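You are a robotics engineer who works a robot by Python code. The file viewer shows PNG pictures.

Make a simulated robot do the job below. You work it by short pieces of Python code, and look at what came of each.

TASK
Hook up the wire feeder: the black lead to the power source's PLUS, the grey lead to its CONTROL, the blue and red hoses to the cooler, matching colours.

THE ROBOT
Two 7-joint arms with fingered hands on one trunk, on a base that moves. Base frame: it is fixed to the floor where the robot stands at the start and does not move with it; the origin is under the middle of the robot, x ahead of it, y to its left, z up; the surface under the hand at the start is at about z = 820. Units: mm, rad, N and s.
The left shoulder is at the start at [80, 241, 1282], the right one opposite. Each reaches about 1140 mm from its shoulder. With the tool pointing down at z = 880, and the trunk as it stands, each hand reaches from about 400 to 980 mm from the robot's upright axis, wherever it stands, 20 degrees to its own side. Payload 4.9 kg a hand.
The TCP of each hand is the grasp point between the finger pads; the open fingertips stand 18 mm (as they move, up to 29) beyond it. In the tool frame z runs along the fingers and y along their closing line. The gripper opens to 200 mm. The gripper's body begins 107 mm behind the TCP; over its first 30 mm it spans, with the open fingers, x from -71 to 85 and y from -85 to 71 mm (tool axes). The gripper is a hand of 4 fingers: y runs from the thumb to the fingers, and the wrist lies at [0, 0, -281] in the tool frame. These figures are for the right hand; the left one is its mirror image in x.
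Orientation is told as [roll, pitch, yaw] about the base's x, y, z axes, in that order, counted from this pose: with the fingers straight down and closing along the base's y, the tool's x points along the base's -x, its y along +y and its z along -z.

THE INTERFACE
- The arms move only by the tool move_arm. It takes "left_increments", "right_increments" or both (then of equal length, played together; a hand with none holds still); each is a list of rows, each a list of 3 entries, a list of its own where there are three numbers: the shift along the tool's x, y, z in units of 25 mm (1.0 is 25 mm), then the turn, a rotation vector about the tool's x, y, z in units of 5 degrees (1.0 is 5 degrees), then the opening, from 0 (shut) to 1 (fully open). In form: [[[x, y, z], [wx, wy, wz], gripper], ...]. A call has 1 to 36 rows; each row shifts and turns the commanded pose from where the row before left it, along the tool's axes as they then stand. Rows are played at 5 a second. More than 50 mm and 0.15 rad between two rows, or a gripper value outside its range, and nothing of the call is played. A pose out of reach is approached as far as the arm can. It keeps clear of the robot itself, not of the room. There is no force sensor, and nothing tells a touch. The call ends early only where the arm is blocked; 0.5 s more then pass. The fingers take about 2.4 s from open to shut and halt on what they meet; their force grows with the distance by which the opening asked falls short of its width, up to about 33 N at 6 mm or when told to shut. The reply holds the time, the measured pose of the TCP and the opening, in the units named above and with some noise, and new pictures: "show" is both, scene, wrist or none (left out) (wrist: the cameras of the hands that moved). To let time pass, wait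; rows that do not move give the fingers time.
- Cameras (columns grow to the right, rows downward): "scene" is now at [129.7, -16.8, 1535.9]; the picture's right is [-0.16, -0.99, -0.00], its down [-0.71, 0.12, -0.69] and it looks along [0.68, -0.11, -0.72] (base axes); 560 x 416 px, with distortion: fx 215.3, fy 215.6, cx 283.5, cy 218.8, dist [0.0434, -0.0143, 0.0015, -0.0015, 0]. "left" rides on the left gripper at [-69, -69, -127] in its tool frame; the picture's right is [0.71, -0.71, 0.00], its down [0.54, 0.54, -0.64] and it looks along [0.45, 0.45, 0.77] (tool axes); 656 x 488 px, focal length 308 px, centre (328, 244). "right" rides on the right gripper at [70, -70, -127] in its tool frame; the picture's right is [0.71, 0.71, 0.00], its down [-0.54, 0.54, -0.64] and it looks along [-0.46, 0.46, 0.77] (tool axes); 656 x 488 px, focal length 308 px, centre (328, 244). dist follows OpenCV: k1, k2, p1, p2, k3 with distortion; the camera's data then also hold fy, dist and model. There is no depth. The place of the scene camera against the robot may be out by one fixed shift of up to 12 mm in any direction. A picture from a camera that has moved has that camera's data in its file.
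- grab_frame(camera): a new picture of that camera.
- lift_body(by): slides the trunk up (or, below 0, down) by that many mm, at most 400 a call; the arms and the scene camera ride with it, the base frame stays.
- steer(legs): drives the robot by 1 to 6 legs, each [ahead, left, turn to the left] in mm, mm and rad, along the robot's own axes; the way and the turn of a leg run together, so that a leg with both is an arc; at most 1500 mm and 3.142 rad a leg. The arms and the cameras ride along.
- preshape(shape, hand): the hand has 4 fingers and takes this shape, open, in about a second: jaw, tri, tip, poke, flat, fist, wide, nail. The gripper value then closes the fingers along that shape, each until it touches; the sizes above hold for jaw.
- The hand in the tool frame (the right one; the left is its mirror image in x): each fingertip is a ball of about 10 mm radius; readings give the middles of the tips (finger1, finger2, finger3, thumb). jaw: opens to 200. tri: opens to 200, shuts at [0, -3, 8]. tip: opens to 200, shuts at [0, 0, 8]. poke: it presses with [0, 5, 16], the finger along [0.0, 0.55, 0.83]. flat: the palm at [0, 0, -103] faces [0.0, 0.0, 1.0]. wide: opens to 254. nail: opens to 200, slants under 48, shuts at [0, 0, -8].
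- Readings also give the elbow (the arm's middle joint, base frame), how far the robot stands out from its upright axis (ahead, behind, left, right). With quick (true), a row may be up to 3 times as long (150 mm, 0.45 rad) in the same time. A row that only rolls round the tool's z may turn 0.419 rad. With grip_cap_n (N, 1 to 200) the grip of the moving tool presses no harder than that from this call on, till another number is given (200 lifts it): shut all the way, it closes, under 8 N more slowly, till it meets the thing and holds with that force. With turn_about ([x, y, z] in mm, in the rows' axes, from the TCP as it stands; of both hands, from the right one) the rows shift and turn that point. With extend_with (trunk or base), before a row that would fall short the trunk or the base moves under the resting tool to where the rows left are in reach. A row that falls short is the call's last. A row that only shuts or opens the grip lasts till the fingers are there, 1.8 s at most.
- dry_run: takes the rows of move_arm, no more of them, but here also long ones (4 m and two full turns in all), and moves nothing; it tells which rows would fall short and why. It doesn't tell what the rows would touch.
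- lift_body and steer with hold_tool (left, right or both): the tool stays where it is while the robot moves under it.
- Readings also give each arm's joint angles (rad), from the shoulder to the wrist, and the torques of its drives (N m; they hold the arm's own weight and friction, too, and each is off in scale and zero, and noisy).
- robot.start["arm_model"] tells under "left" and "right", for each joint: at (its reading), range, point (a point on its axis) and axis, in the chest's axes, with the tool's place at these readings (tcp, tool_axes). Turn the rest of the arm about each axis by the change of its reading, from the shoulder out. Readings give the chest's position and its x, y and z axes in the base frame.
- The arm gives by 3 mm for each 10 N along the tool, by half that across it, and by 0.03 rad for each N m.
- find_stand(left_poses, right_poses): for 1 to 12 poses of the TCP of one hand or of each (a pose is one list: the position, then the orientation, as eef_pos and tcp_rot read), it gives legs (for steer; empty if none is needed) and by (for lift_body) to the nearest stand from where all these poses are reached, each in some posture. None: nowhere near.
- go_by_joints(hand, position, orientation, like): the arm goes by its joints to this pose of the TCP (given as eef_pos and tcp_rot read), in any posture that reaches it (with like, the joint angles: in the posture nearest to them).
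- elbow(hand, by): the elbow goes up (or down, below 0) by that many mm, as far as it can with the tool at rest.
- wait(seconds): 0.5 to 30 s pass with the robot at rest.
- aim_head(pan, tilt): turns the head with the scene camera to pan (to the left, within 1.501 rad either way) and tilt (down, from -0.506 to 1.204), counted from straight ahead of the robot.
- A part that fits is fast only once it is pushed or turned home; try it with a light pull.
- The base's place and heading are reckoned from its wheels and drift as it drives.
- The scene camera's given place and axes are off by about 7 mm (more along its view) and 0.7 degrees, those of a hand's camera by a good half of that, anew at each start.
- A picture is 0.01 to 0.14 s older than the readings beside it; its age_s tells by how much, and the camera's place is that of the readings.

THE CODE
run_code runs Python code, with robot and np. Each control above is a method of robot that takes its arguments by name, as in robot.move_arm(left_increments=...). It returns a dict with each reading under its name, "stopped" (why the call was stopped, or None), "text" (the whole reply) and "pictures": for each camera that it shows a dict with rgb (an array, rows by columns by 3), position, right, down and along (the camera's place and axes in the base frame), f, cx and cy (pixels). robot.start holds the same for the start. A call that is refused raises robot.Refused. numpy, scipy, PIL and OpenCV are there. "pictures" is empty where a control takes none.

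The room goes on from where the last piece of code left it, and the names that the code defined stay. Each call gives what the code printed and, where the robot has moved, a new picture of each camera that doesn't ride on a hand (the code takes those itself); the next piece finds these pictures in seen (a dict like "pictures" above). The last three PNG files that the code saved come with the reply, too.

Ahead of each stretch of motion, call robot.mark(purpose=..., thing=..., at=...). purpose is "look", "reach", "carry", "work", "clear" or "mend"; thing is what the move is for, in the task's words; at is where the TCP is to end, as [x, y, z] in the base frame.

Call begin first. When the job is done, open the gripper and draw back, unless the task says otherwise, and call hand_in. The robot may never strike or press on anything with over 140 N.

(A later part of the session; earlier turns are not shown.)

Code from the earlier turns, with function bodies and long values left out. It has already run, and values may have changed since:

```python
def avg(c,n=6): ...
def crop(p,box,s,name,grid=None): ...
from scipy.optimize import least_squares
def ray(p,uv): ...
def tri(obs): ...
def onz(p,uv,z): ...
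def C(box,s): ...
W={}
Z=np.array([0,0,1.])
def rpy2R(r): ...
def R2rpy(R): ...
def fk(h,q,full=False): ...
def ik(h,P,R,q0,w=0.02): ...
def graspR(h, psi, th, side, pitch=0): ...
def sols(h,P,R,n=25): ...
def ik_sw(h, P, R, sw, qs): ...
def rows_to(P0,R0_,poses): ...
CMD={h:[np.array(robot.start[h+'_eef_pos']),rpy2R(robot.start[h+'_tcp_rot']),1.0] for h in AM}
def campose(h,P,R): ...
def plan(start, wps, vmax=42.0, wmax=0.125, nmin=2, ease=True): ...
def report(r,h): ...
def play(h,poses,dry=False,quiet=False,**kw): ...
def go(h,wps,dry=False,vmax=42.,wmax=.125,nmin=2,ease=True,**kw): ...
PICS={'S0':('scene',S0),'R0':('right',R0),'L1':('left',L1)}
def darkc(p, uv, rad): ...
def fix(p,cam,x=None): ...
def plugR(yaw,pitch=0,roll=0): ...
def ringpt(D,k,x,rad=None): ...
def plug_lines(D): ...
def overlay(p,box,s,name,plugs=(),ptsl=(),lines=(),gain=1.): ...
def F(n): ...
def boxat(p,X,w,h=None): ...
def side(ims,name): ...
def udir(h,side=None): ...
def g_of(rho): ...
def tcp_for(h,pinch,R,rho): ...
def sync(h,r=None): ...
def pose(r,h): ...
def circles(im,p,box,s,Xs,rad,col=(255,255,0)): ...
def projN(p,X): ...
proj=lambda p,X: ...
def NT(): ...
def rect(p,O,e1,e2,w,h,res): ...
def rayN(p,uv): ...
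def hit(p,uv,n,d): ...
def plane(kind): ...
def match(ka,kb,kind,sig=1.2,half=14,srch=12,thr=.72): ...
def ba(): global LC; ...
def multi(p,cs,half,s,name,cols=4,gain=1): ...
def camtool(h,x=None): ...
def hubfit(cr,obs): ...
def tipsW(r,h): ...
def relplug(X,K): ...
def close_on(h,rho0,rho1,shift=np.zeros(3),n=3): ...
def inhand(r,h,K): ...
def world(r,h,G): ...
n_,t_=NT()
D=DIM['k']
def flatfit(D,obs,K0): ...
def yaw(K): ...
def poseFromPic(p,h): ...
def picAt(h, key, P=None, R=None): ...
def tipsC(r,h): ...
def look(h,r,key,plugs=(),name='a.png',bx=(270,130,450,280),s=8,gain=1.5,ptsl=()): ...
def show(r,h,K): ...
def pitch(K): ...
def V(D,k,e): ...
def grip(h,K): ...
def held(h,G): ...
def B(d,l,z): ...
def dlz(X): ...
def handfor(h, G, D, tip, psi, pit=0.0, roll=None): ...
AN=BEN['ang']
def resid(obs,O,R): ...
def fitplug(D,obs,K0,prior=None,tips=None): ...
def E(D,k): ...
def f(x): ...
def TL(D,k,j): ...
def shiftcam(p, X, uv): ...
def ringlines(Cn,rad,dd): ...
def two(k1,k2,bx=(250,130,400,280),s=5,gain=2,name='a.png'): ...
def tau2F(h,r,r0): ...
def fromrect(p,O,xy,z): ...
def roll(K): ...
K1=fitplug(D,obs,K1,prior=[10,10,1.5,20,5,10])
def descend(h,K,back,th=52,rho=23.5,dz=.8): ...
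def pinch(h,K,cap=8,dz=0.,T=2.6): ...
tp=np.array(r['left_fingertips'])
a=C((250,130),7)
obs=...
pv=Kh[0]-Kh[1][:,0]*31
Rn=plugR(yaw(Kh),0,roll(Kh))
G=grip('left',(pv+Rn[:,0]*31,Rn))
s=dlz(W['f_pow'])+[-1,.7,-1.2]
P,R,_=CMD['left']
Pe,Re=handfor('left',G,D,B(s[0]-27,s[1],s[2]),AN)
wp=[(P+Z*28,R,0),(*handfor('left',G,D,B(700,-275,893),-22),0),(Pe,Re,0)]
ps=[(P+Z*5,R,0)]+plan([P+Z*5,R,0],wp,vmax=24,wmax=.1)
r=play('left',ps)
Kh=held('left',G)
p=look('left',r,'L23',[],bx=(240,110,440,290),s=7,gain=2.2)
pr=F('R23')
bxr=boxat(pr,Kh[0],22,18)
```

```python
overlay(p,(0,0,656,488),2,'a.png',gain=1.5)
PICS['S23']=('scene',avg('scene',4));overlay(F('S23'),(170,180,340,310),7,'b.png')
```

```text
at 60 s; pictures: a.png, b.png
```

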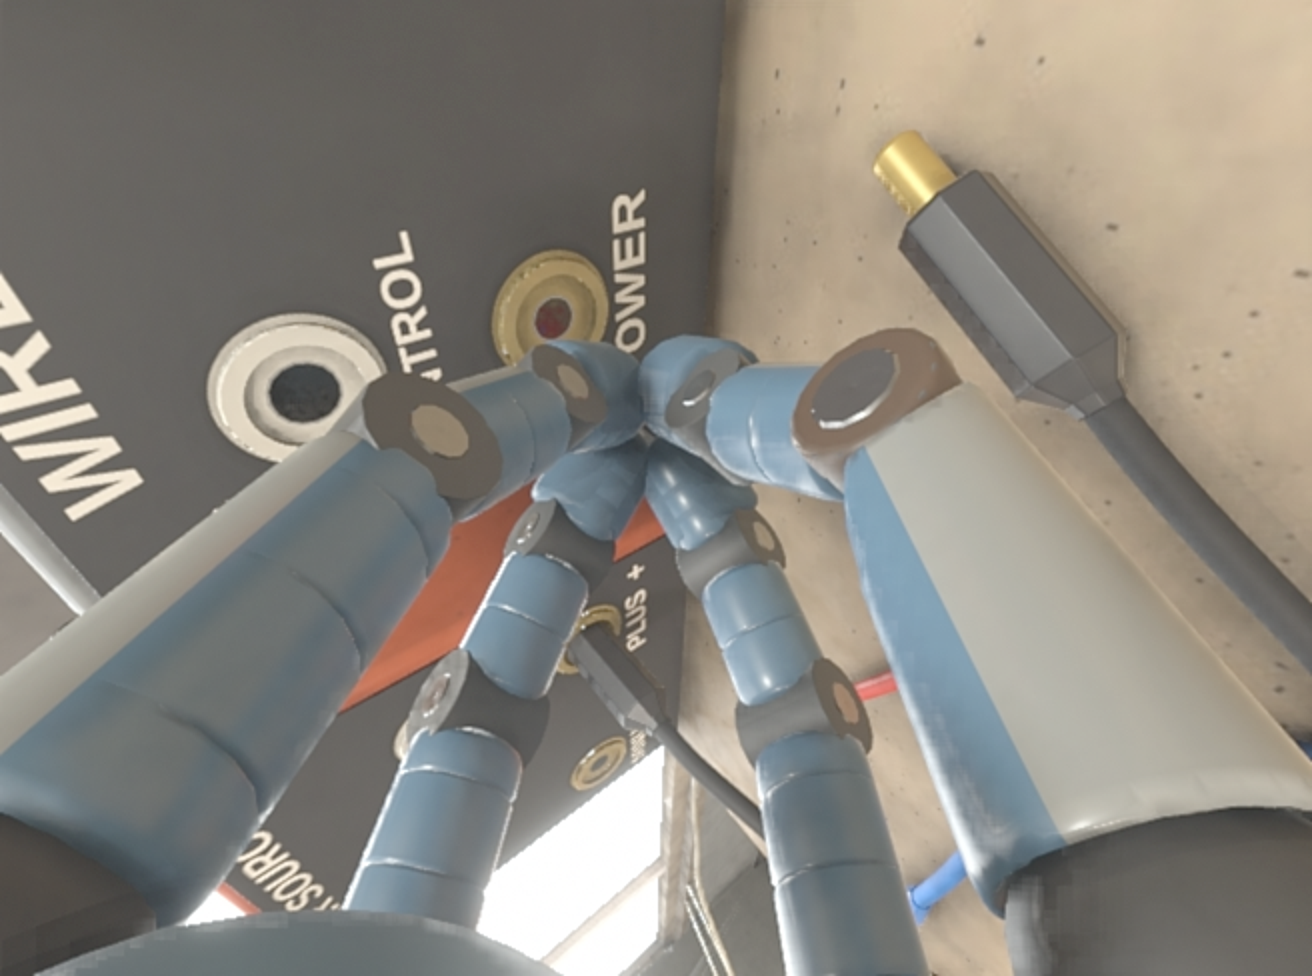

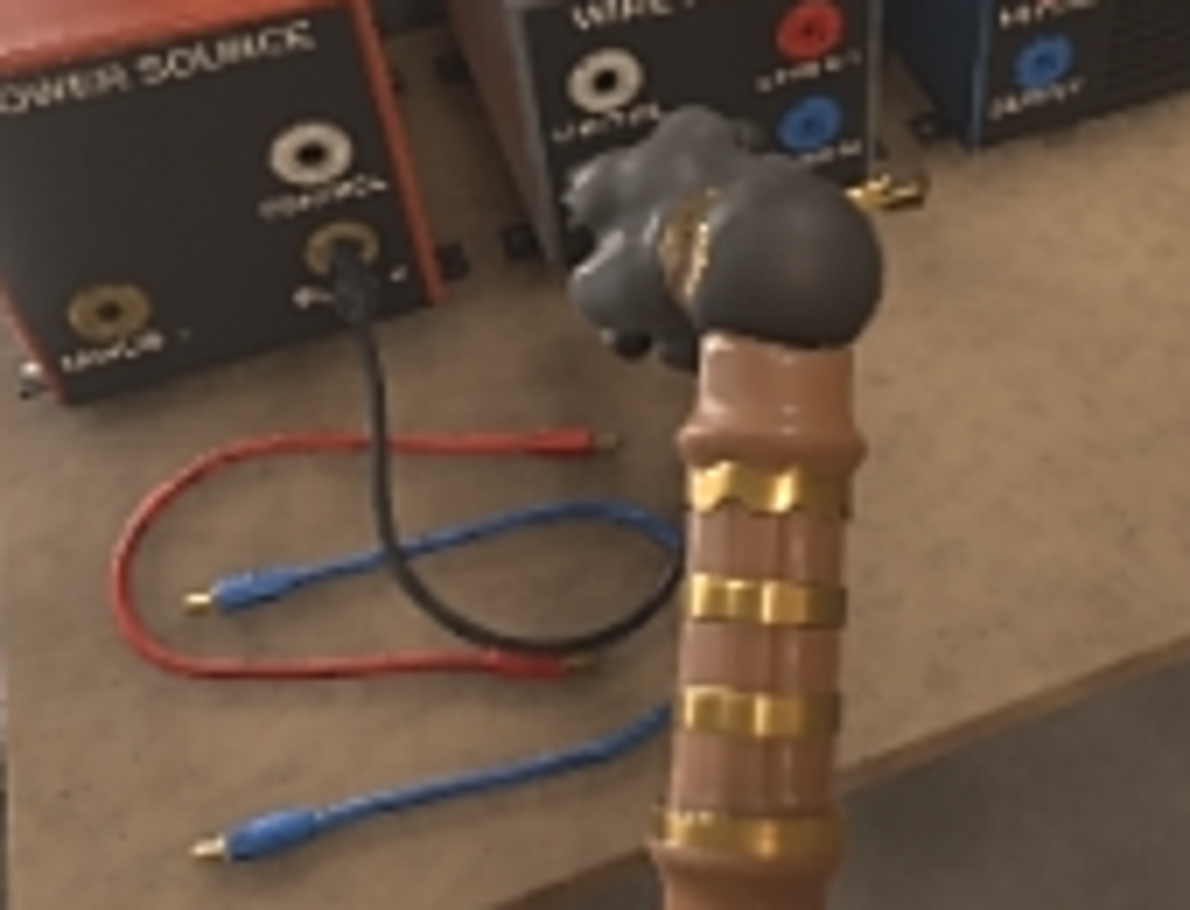

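```python
overlay(p,(425,55,585,225),8,'a.png',gain=1.8)
for k,rad in [('f_pow',12),('f_ctl',20)]:
    u2,d=darkc(PICS['L23'][1],{'f_pow':(276.5,159),'f_ctl':(151,196)}[k],rad);print(k,np.array(u2),d,proj(p,W[k]),proj(F('L23'),W[k]))
```

```text
f_pow [276.21 158.86] 19.045577168316953 [272.01 159.35] [274.71 155.36]
f_ctl [151.91 196.07] 32.577368667105866 [148.05 197.01] [150.87 192.04]
at 60 s; pictures: a.png
```

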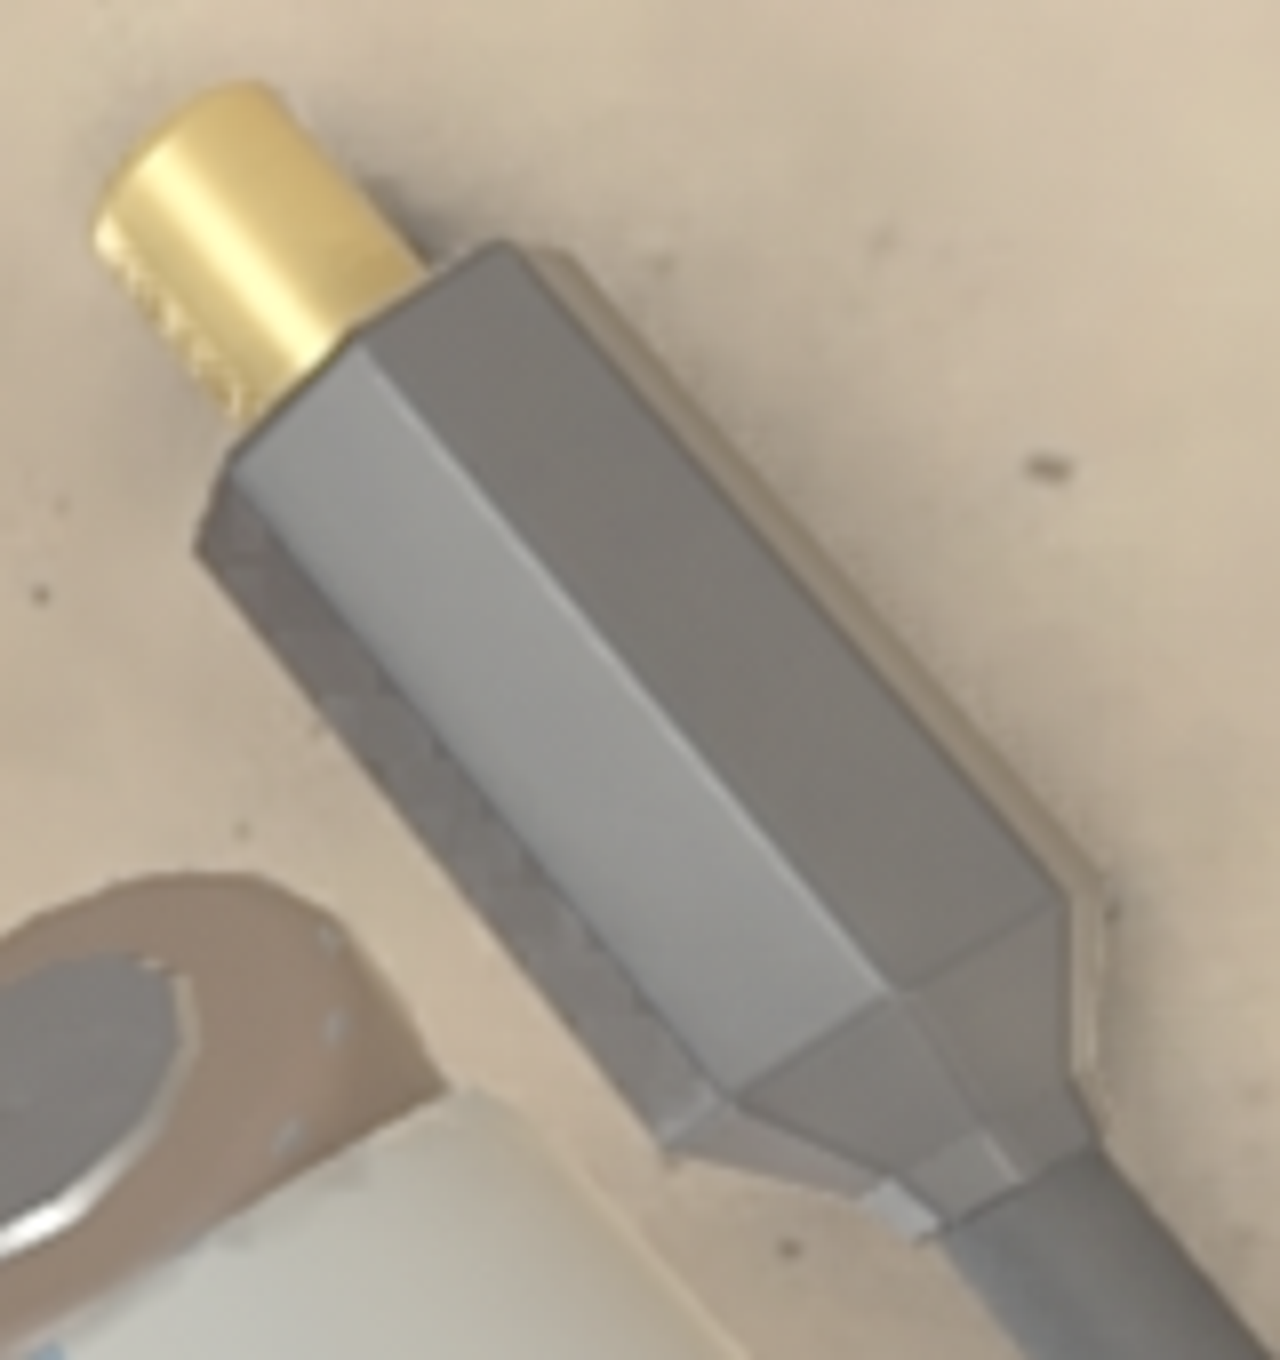

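```python
CMD['left'][0]=CMD['left'][0]+[-.6,.6,2.6];p=picAt('left','L23');print(proj(p,W['f_pow']),proj(p,W['f_ctl']))
a=C((425,55),8)
vs=[(5,0,a(565,250)),(6,0,a(502,238)),(7,0,a(352,330)),(0,0,a(230,458)),(1,0,a(192,547)),(5,1,a(1105,885)),(6,1,a(1062,897)),(7,1,a(892,995)),(0,1,a(727,1098)),(1,1,a(665,1148))]
nk=[(7,1,a(980,1130)),(7,2,a(1022,1185)),(0,1,a(885,1180)),(0,2,a(945,1225)),(6,1,a(1072,1075)),(6,2,a(1102,1143))]
def f(x):
    R=plugR(*x[3:6]);O=x[:3];Dd=dict(R=11.,L=x[6])
    return np.concatenate([proj(p,O+R@ringpt(Dd,k,-x[6]*e))-uv for k,e,uv in vs]+[proj(p,O+R@ringpt(Dd,k,-x[6+j],x[9]))-uv for k,j,uv in nk]+[proj(p,O+R@[x[10],0,0])-a(182,165)])
s_=least_squares(f,np.r_[B(740,-280,832),-25,0,0,46,54,57,5,20]);print(dlz(s_.x[:3]),s_.x[3:],np.abs(s_.fun).max())
K1=(s_.x[:3],plugR(*s_.x[3:6]));overlay(p,(425,55,585,225),7,'a.png',[(D,*K1)],gain=1.8)
```

```text
[275.04 157.  ] [152.52 193.91]
[ 725.81 -241.81  836.7 ] [-15.82  -3.65  12.19  46.4   54.22  57.8    5.61  19.88] 1.2675012765155316
at 60 s; pictures: a.png
```

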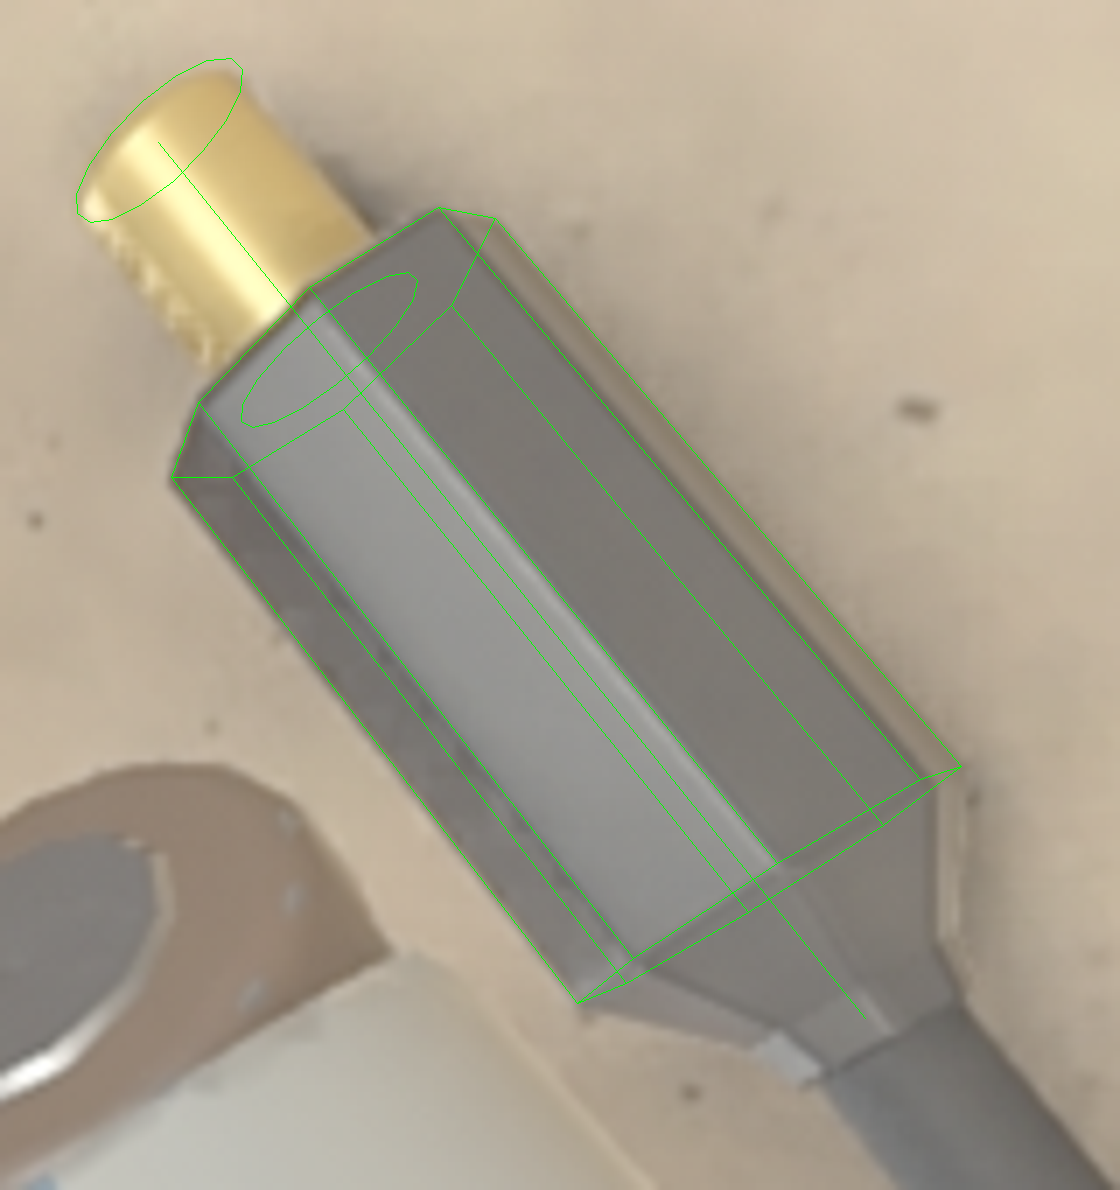

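```python
D.update(R=11.25,L=47.4,x0=47.6,x1=55.4,x2=59.1,r0=11.25,r1=5.4,lp=20.3)
pr=F('R23');obs=[(p,ringpt(D,k,-D['L']*e),uv) for k,e,uv in vs]+[(p,TL(D,k,j),uv,.7) for k,j,uv in nk]+[(p,np.array([20.3,0,0]),a(182,165),.8)]
K1=fitplug(D,obs,K1);print(dlz(K1[0]),roll(K1))
bxr=boxat(pr,K1[0]-K1[1][:,0]*25,24,18);overlay(pr,bxr,22,'a.png',[(D,*K1)],gain=1.6)
```

```text
fit d [ 1.24  0.97 -3.44  0.04  0.02  0.04] sd [0.1  0.11 0.31 0.47 0.49 0.16] res [ 0.4  0.  -0.3 -0.3  0.5 -0.5 -1.1  0.5  1.2 -0.4 -0.3 -1.1 -1.3 -0.1  0.7 -0.8  0.5  0.8 -0.3  1.6  0.1 -0.5  0.7 -0.3  2.5 -0.7 -0.4  1.1 -2.7  1.5  0.2 -0.7  0.
  0.1] yaw,pitch -15.8 -3.7
[ 727.53 -240.84  833.47] 12.235355975891723
at 60 s; pictures: a.png
```

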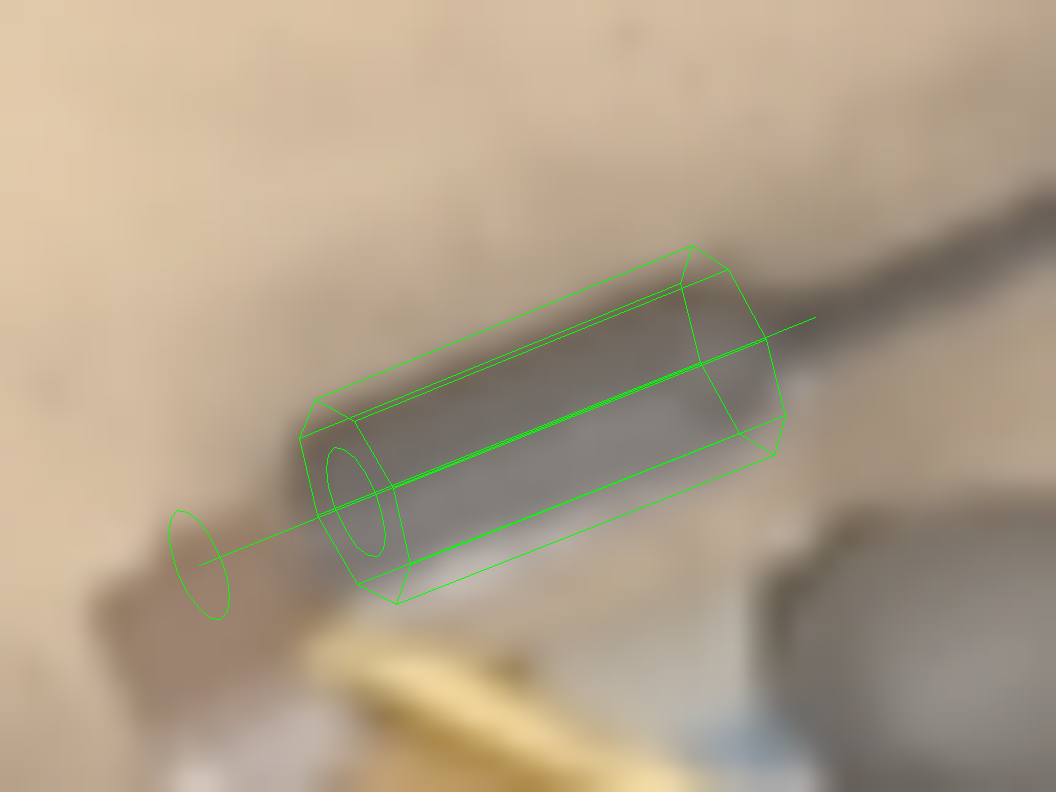

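```python
Rg=graspR('left',yaw(K1),54,'R');av=K1[1][:,0];pin=K1[0]-av*36;pin[2]=832.8
Pg=tcp_for('left',pin,Rg,24);g=g_of(24)
robot.mark(purpose='mend',thing='black lead, second plug (slipped onto the bench)',at=Pg.round().tolist())
P,R,_=CMD['left']
ps=plan(CMD['left'],[(Pg+Z*42+t_*6,graspR('left',yaw(K1)+5,54,'R'),g),(Pg+Z*16,Rg,g),(Pg+Z*2,Rg,g)],vmax=12,wmax=.08)+[(Pg,Rg,g)]
ps=[(a_,b_,g) for a_,b_,_ in ps]
r=play('left',ps);print(relplug(tipsC(r,'left'),K1),tipsC(r,'left')[:,2])
p=look('left',r,'L24',[(D,*K1)])
```

```text
left t 62.6 stopped None pos [736.7 -63.3 856.8] err [ 0.93  0.66 -0.12] rot err deg [ 0.   -0.01  0.05] w 48.8
  q [-1.216, 0.244, 0.819, 1.925, -0.236, -1.14, 0.82] elbow [155.4, 125.0, 855.2] chest z 1282.1
  tips [[-33.5, -0.1, 8.1], [0.1, 33.1, 7.7], [33.1, 0.1, 7.5], [0.2, -34.0, 7.7]]
[[-10.25 -15.33  41.41]
 [-10.74  30.82  31.37]
 [-35.88  22.49  -7.06]
 [-36.16 -23.98   2.18]] [871.26 871.27 833.63 832.83]
  cam-derived err [ 0.22 -1.14 -0.5 ]
at 63 s; pictures: scene, a.png
```

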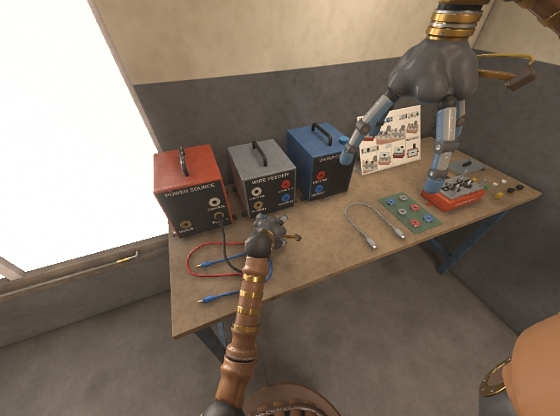

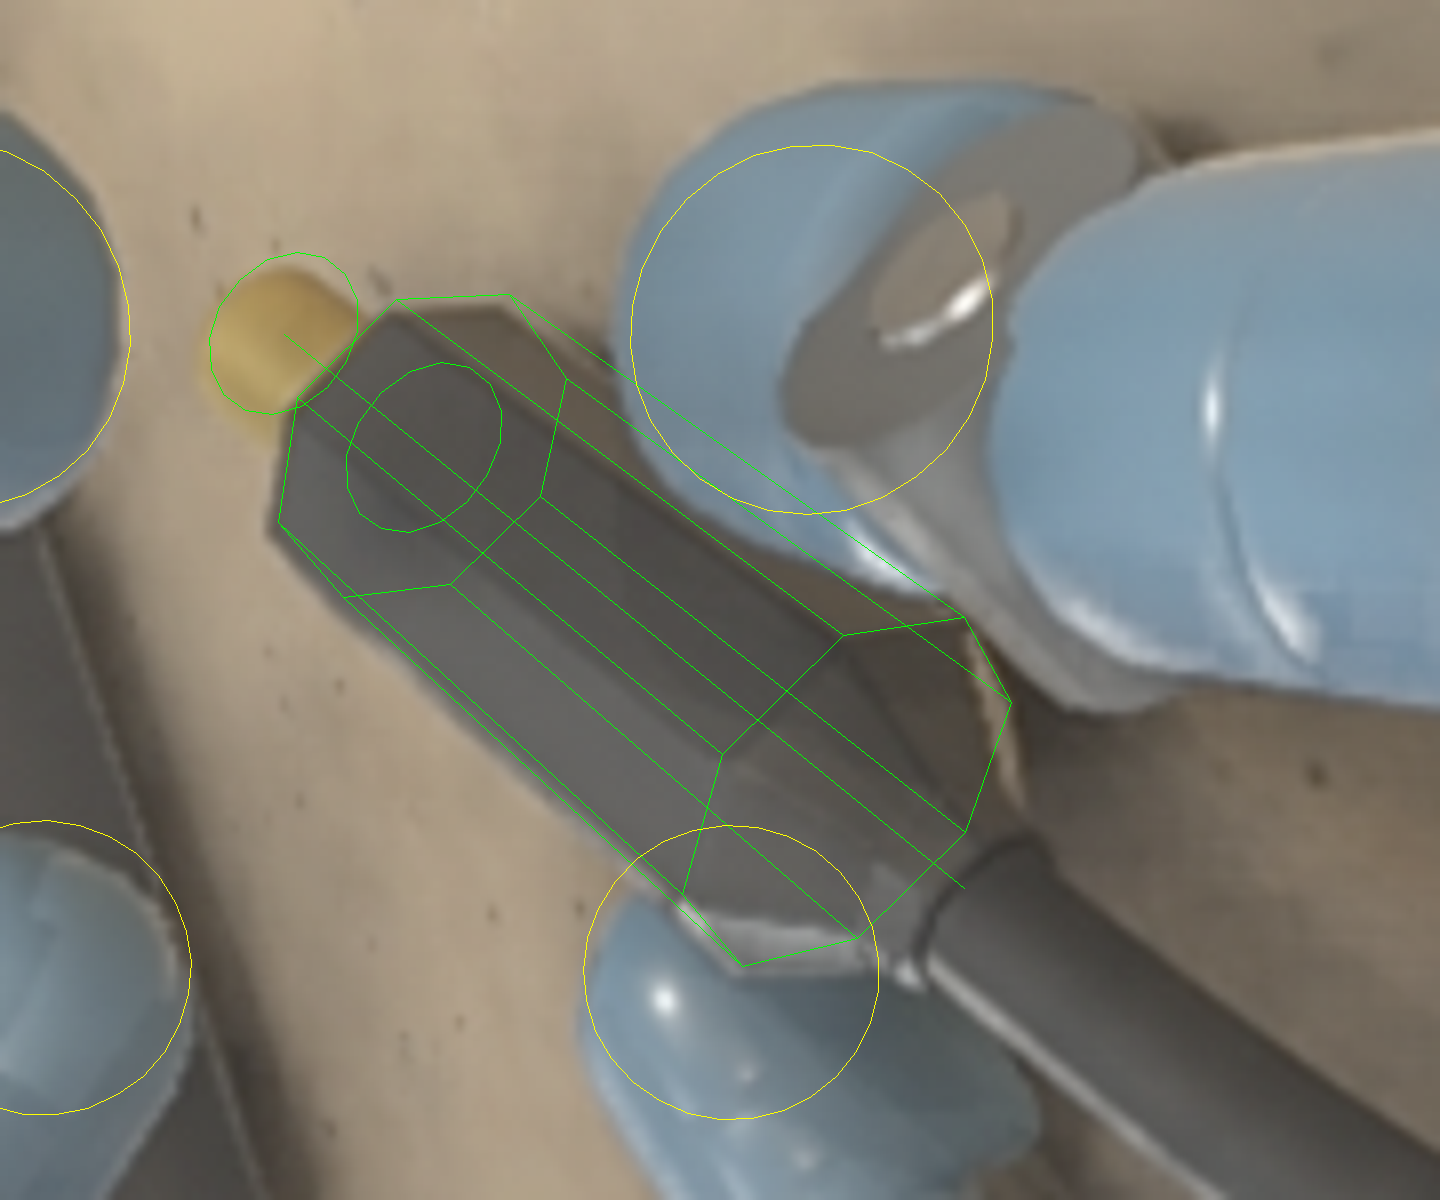

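```python
P,R,_=CMD['left']
r=play('left',[(P,R,.16)],quiet=True,grip_cap_n=10);show(r,'left',K1)
for i in range(2):
    r=robot.wait(seconds=.6);show(r,'left',K1)
p=look('left',r,'L25',[(D,*K1)],bx=(250,130,450,290),s=7,gain=2)
```

```text
63.9 w 38.0 [[-21.8, -5.1, 32.4], [-22.3, 15.5, 25.8], [-32.7, 21.8, 1.4], [-34.3, -16.7, 6.7]] [[-16.8, 0.0, 1.9], [-0.1, 13.8, 2.6], [25.3, 4.4, 5.8], [0.3, -25.4, 6.1]] err [ 1.   0.4 -0.3]
64.5 w 37.6 [[-21.8, -5.1, 32.4], [-22.3, 15.5, 25.8], [-33.0, 20.5, 2.0], [-35.4, -17.4, 6.7]] [[-16.8, 0.0, 1.9], [-0.1, 13.8, 2.6], [24.3, 3.5, 5.4], [0.3, -26.4, 5.2]] err [ 1.   0.4 -0.2]
65.1 w 37.6 [[-21.8, -5.1, 32.4], [-22.3, 15.5, 25.8], [-33.0, 20.5, 2.0], [-35.4, -17.4, 6.7]] [[-16.8, 0.0, 1.9], [-0.1, 13.8, 2.6], [24.3, 3.5, 5.4], [0.3, -26.4, 5.2]] err [ 1.   0.4 -0.2]
  cam-derived err [ 0.22 -1.33 -0.59]
at 65 s; pictures: scene, a.png
```

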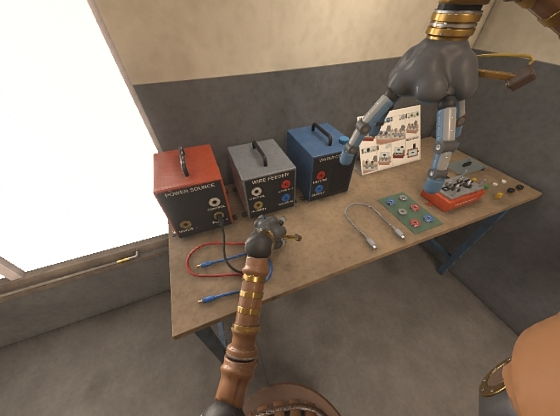

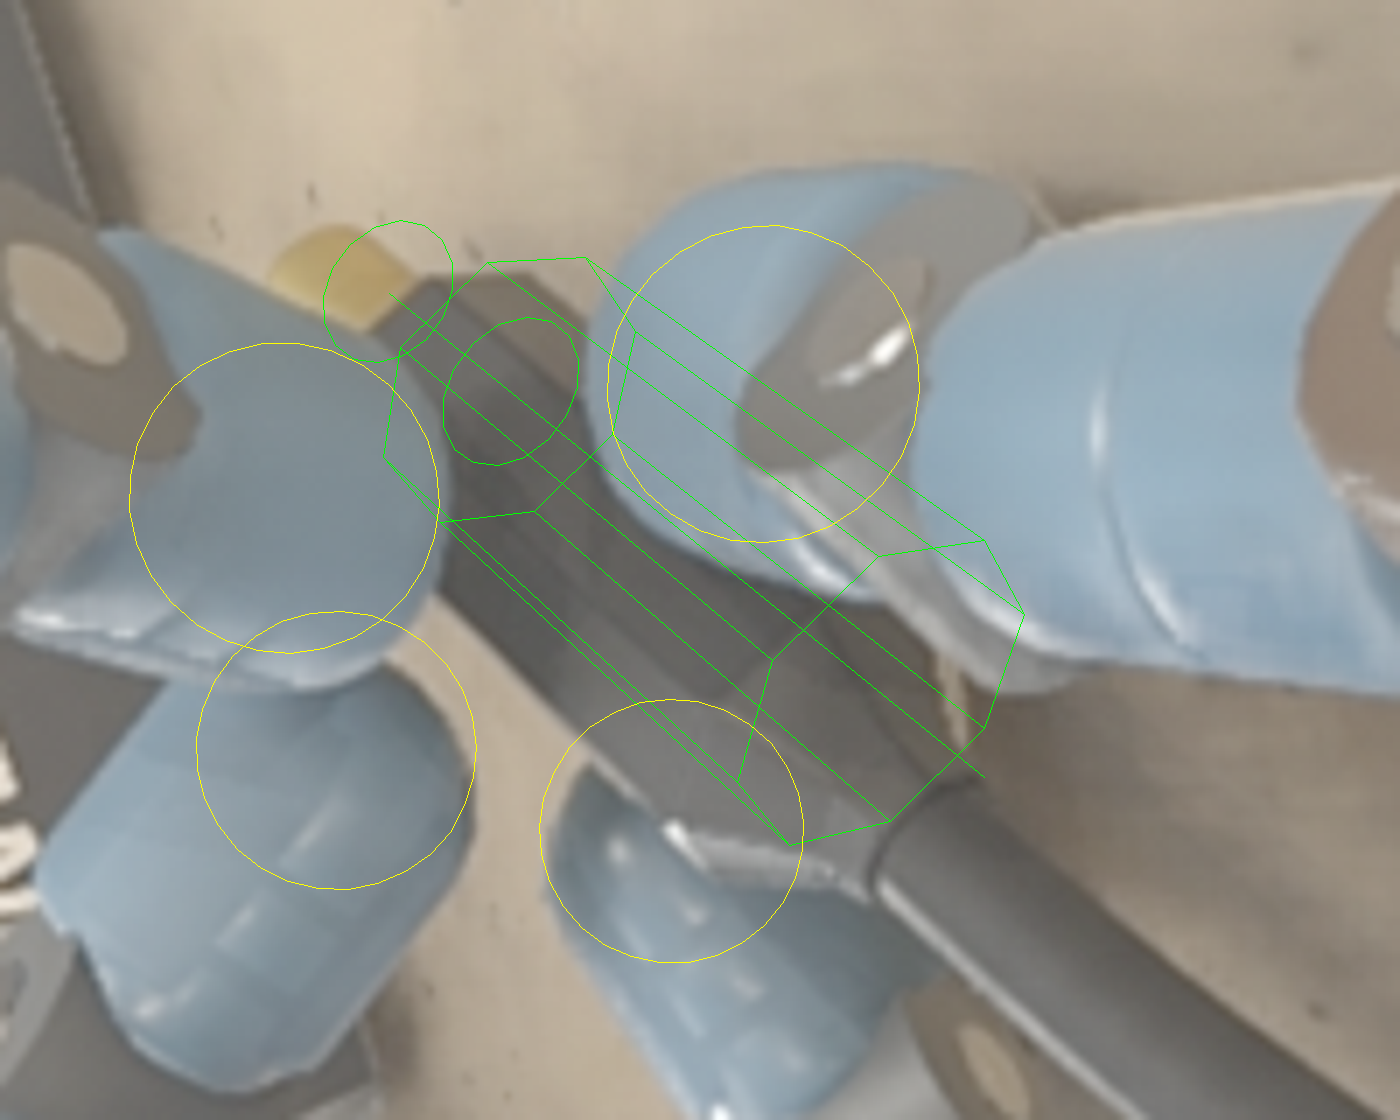

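```python
a=C((250,130),7)
obs=[(p,ringpt(D,6,0),a(425,275)),(p,ringpt(D,5,0),a(530,272)),(p,np.array([20.3,0,0]),a(335,297),.8),(p,TL(D,7,0),a(722,707),.7),(p,TL(D,0,0),a(682,837)),(p,TL(D,1,0),a(712,870)),(p,TL(D,6,0),a(832,612),.8),(p,TL(D,0,1),a(828,868),.7),(p,E(D,1),a(440,595),.6),(p,E(D,1),a(590,760),.6)]
Kh=fitplug(D,obs,K1,tips=tipsC(r,'left')[2:]);print(roll(Kh),relplug(tipsC(r,'left'),Kh),Kh[0][2])
G=grip('left',Kh);s=dlz(W['f_pow'])
Pe,Re=handfor('left',G,D,B(s[0]-27,s[1],s[2]),AN)
robot.mark(purpose='carry',thing='black lead to wire feeder POWER',at=Pe.round().tolist())
P,R,_=CMD['left']
r=play('left',[(P+Z*z,R,.16) for z in (4,11,20,28)],quiet=True);show(r,'left',held('left',G))
p=look('left',r,'L26',[(D,*held('left',G))],bx=(250,130,450,290),s=7,gain=2)
```

```text
fit d [ 0.33  0.58  5.79  2.12 -2.02 -3.04] sd [0.39 0.23 0.32 0.69 0.33 0.31] res [ 1.6 -0.8 -0.5 -0.6 -2.2 -1.3 -1.1  0.6 -2.4 -3.3  3.7  6.1 -1.  -0.5  0.  -2.7 -1.   1.2 -2.1] yaw,pitch -19.2 -2.4
14.176486288002655 [[-20.84  -5.83  27.62]
 [-22.68  14.48  20.27]
 [-34.5   18.03  -3.33]
 [-34.7  -19.81   2.86]] 839.2208804350979
66.3 w 35.9 [[-20.8, -5.8, 27.6], [-22.7, 14.5, 20.3], [-34.5, 17.0, -5.9], [-32.7, -19.5, 2.3]] [[-16.8, 0.0, 1.9], [-0.1, 13.8, 2.6], [25.7, 1.6, 6.9], [0.0, -25.7, 7.2]] err [0.1 0.1 0.1]
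  cam-derived err [ 1.03  0.03 -0.89]
at 66 s; pictures: scene, a.png
```

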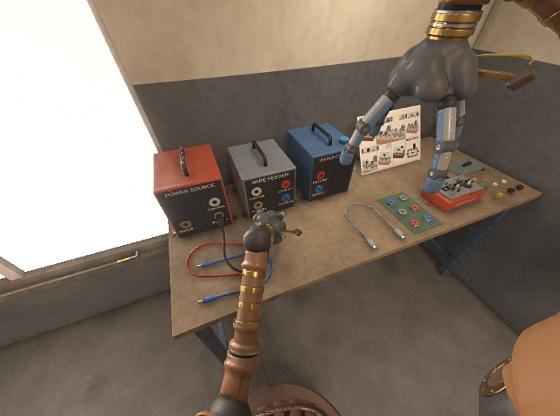

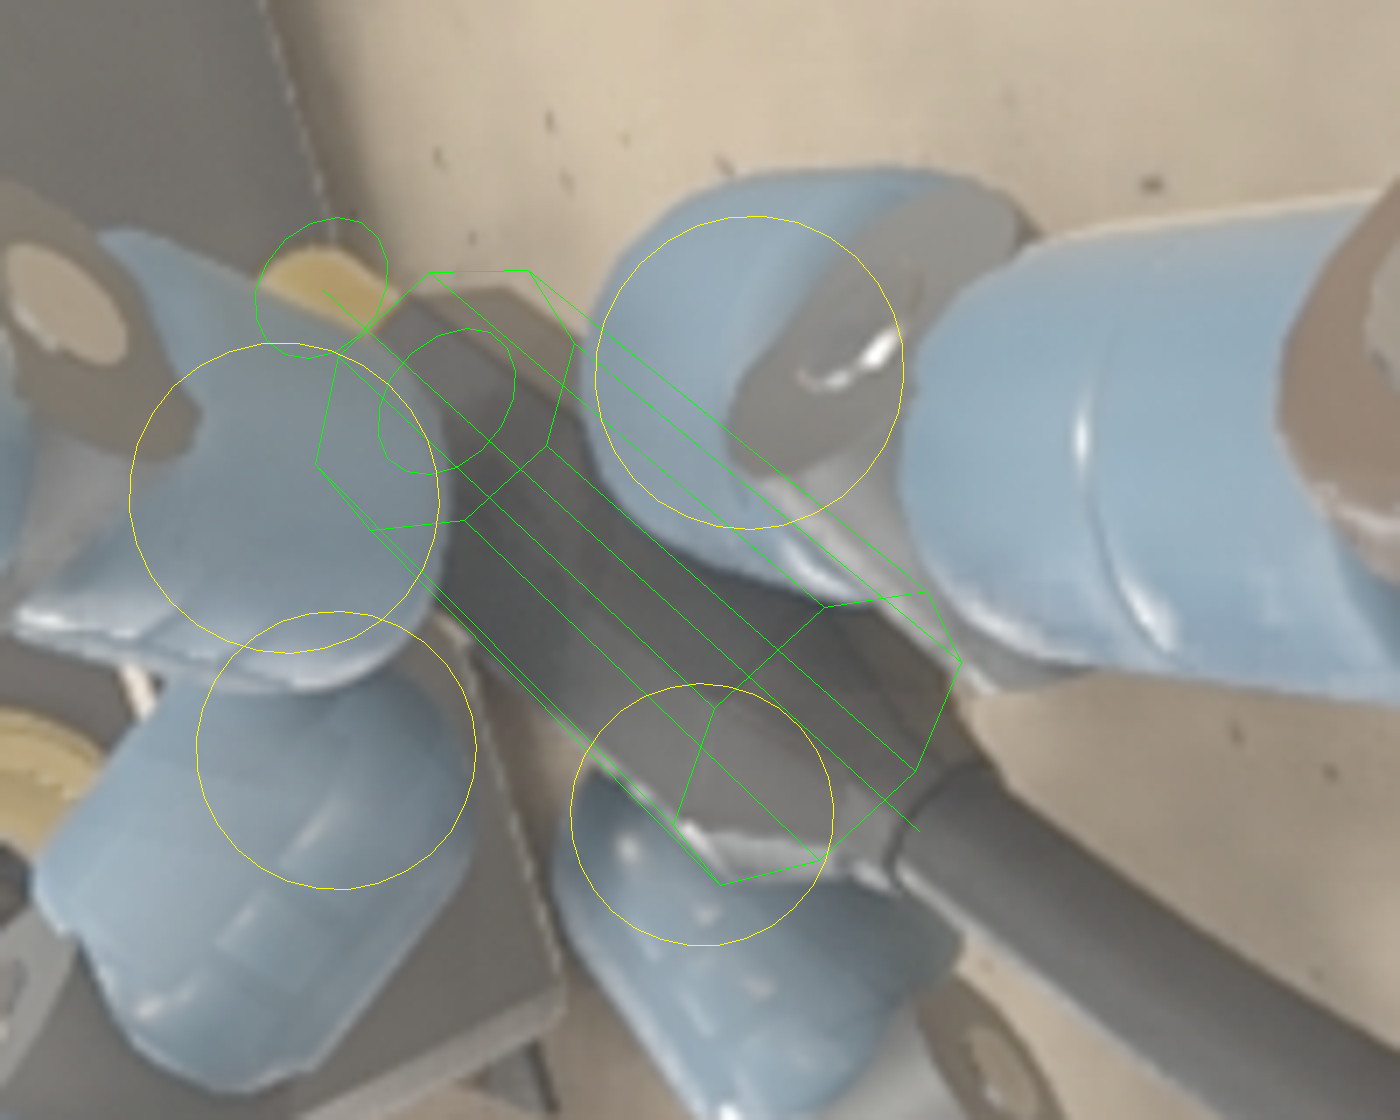

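```python
Kc=held('left',G);pv=Kc[0]-Kc[1][:,0]*34.5;Rn=plugR(yaw(Kc)+1,2.5,roll(Kc));G=grip('left',(pv+Rn[:,0]*34.5,Rn))
Pe,Re=handfor('left',G,D,B(s[0]-25,s[1],s[2]),AN)
r=go('left',[(Pe,Re,.16)],vmax=16,wmax=.08)
Kh=held('left',G);p=look('left',r,'L27',[],bx=(240,120,440,290),s=7,gain=2.2)
PICS['R27']=('right',avg('right',4));pr=F('R27');bxr=boxat(pr,Kh[0],22,18);print(bxr)
side([overlay(pr,bxr,18,None,[(D,*Kh)],[W['f_pow']],gain=1.3),overlay(p,(240,120,400,280),4,None,[(D,*Kh)],[W['f_pow']],gain=2)],'b.png')
```

```text
left t 68.4 stopped None pos [766.8 -28.8 912.2] err [-0.67 -0.02 -0.21] rot err deg [-0.02 -0.38 -0.22] w 35.9
  q [-1.227, 0.515, 0.827, 1.792, -0.836, -1.29, 1.227] elbow [190.6, 20.4, 904.3] chest z 1281.3
  tips [[-16.8, 0.0, 1.9], [-0.1, 13.8, 2.6], [25.7, 1.6, 6.9], [0.0, -25.7, 7.2]]
  cam-derived err [-0.16  0.38 -1.62]
(302, 247, 346, 283)
at 68 s; pictures: scene, a.png, b.png
```

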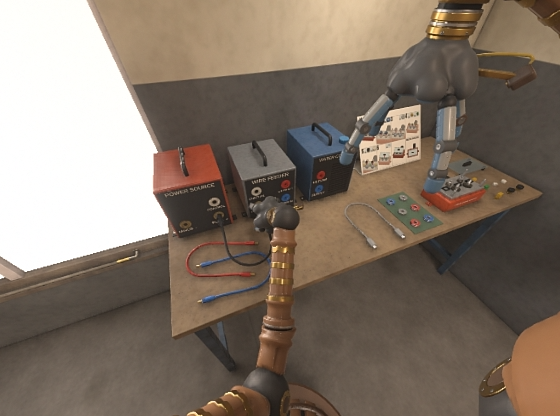

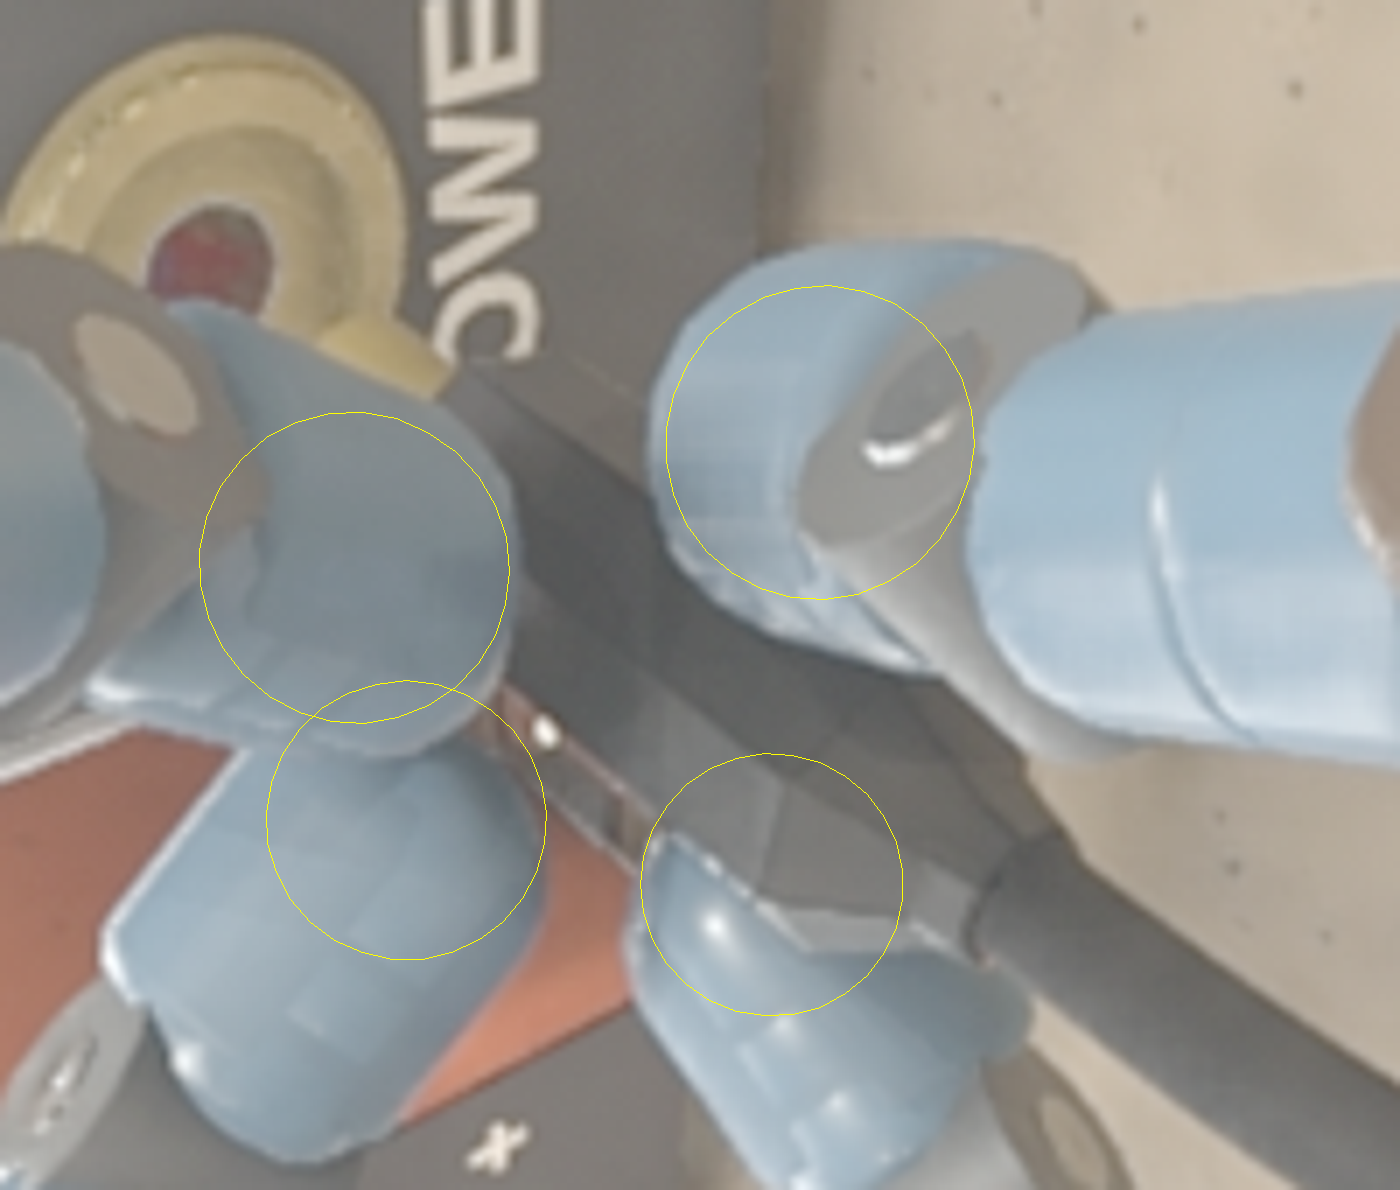

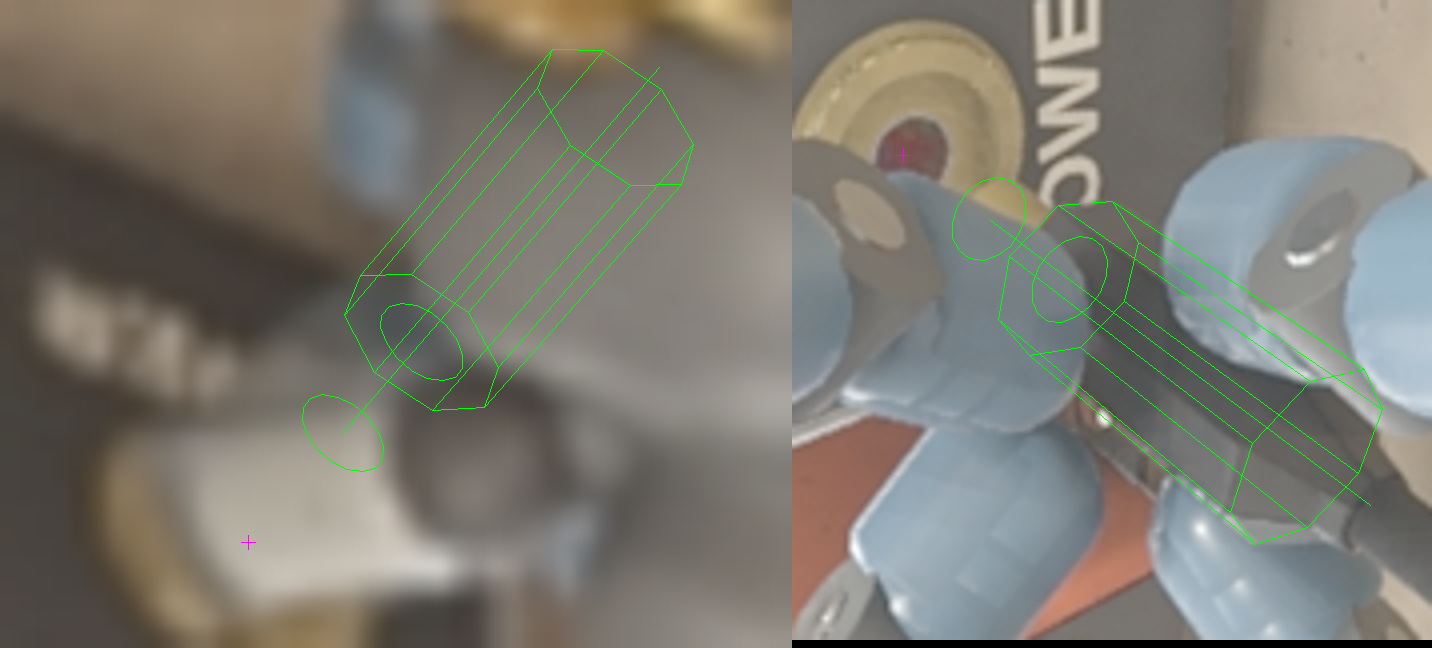

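```python
a=C((240,120),7)
obs=[(p,ringpt(D,6,0),a(470,362),.6),(p,ringpt(D,5,0),a(565,355),.7),(p,np.array([20.3,0,0]),a(362,386),.8),(p,TL(D,7,0),a(785,775)),(p,TL(D,0,0),a(765,900)),(p,TL(D,1,0),a(805,950),.6),(p,TL(D,0,1),a(905,915),.7),(p,TL(D,0,2),a(965,945),.7),(p,TL(D,7,1),a(915,860),.7),(p,TL(D,7,2),a(975,893),.7),(p,E(D,6),a(590,465),.6),(p,E(D,7),a(650,680),.6)]
Kh=fitplug(D,obs,Kh,tips=tipsC(r,'left')[2:]);print(roll(Kh),relplug(tipsC(r,'left'),Kh))
def sockseen(p,name,uv):
    o,d=ray(p,uv);S=o+d*((W[name]-o)@d);print('socket',dlz(S),'map',dlz(W[name]));return S
Sk=sockseen(p,'f_pow',a(210,270));print('tip',dlz(Kh[0]+Kh[1][:,0]*D['lp']))
overlay(p,(240,120,400,280),8,'a.png',[(D,*Kh)],lines=ringlines(Sk,6.5,0)+ringlines(Sk,22,2),gain=2)
```

```text
fit d [-0.25  0.11 -0.83 -4.15  2.47  1.1 ] sd [0.39 0.26 0.42 0.84 0.34 0.32] res [-1.4  0.8 -0.2 -0.6  0.3  0.7  0.4  1.7 -2.7  0.1  1.7  0.9  1.6 -0.3 -2.5  0.2  2.9 -0.9 -0.9 -1.   1.9  1.6 -0.6] yaw,pitch 14.5 -2.2
10.054760606864269 [[-19.99  -8.05  25.94]
 [-20.95  12.82  20.17]
 [-33.53  17.91  -5.3 ]
 [-33.42 -19.19   0.12]]
socket [ 814.49 -198.92  895.18] map [ 815.12 -198.89  896.41]
tip [ 789.85 -198.01  894.85]
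at 68 s; pictures: a.png
```

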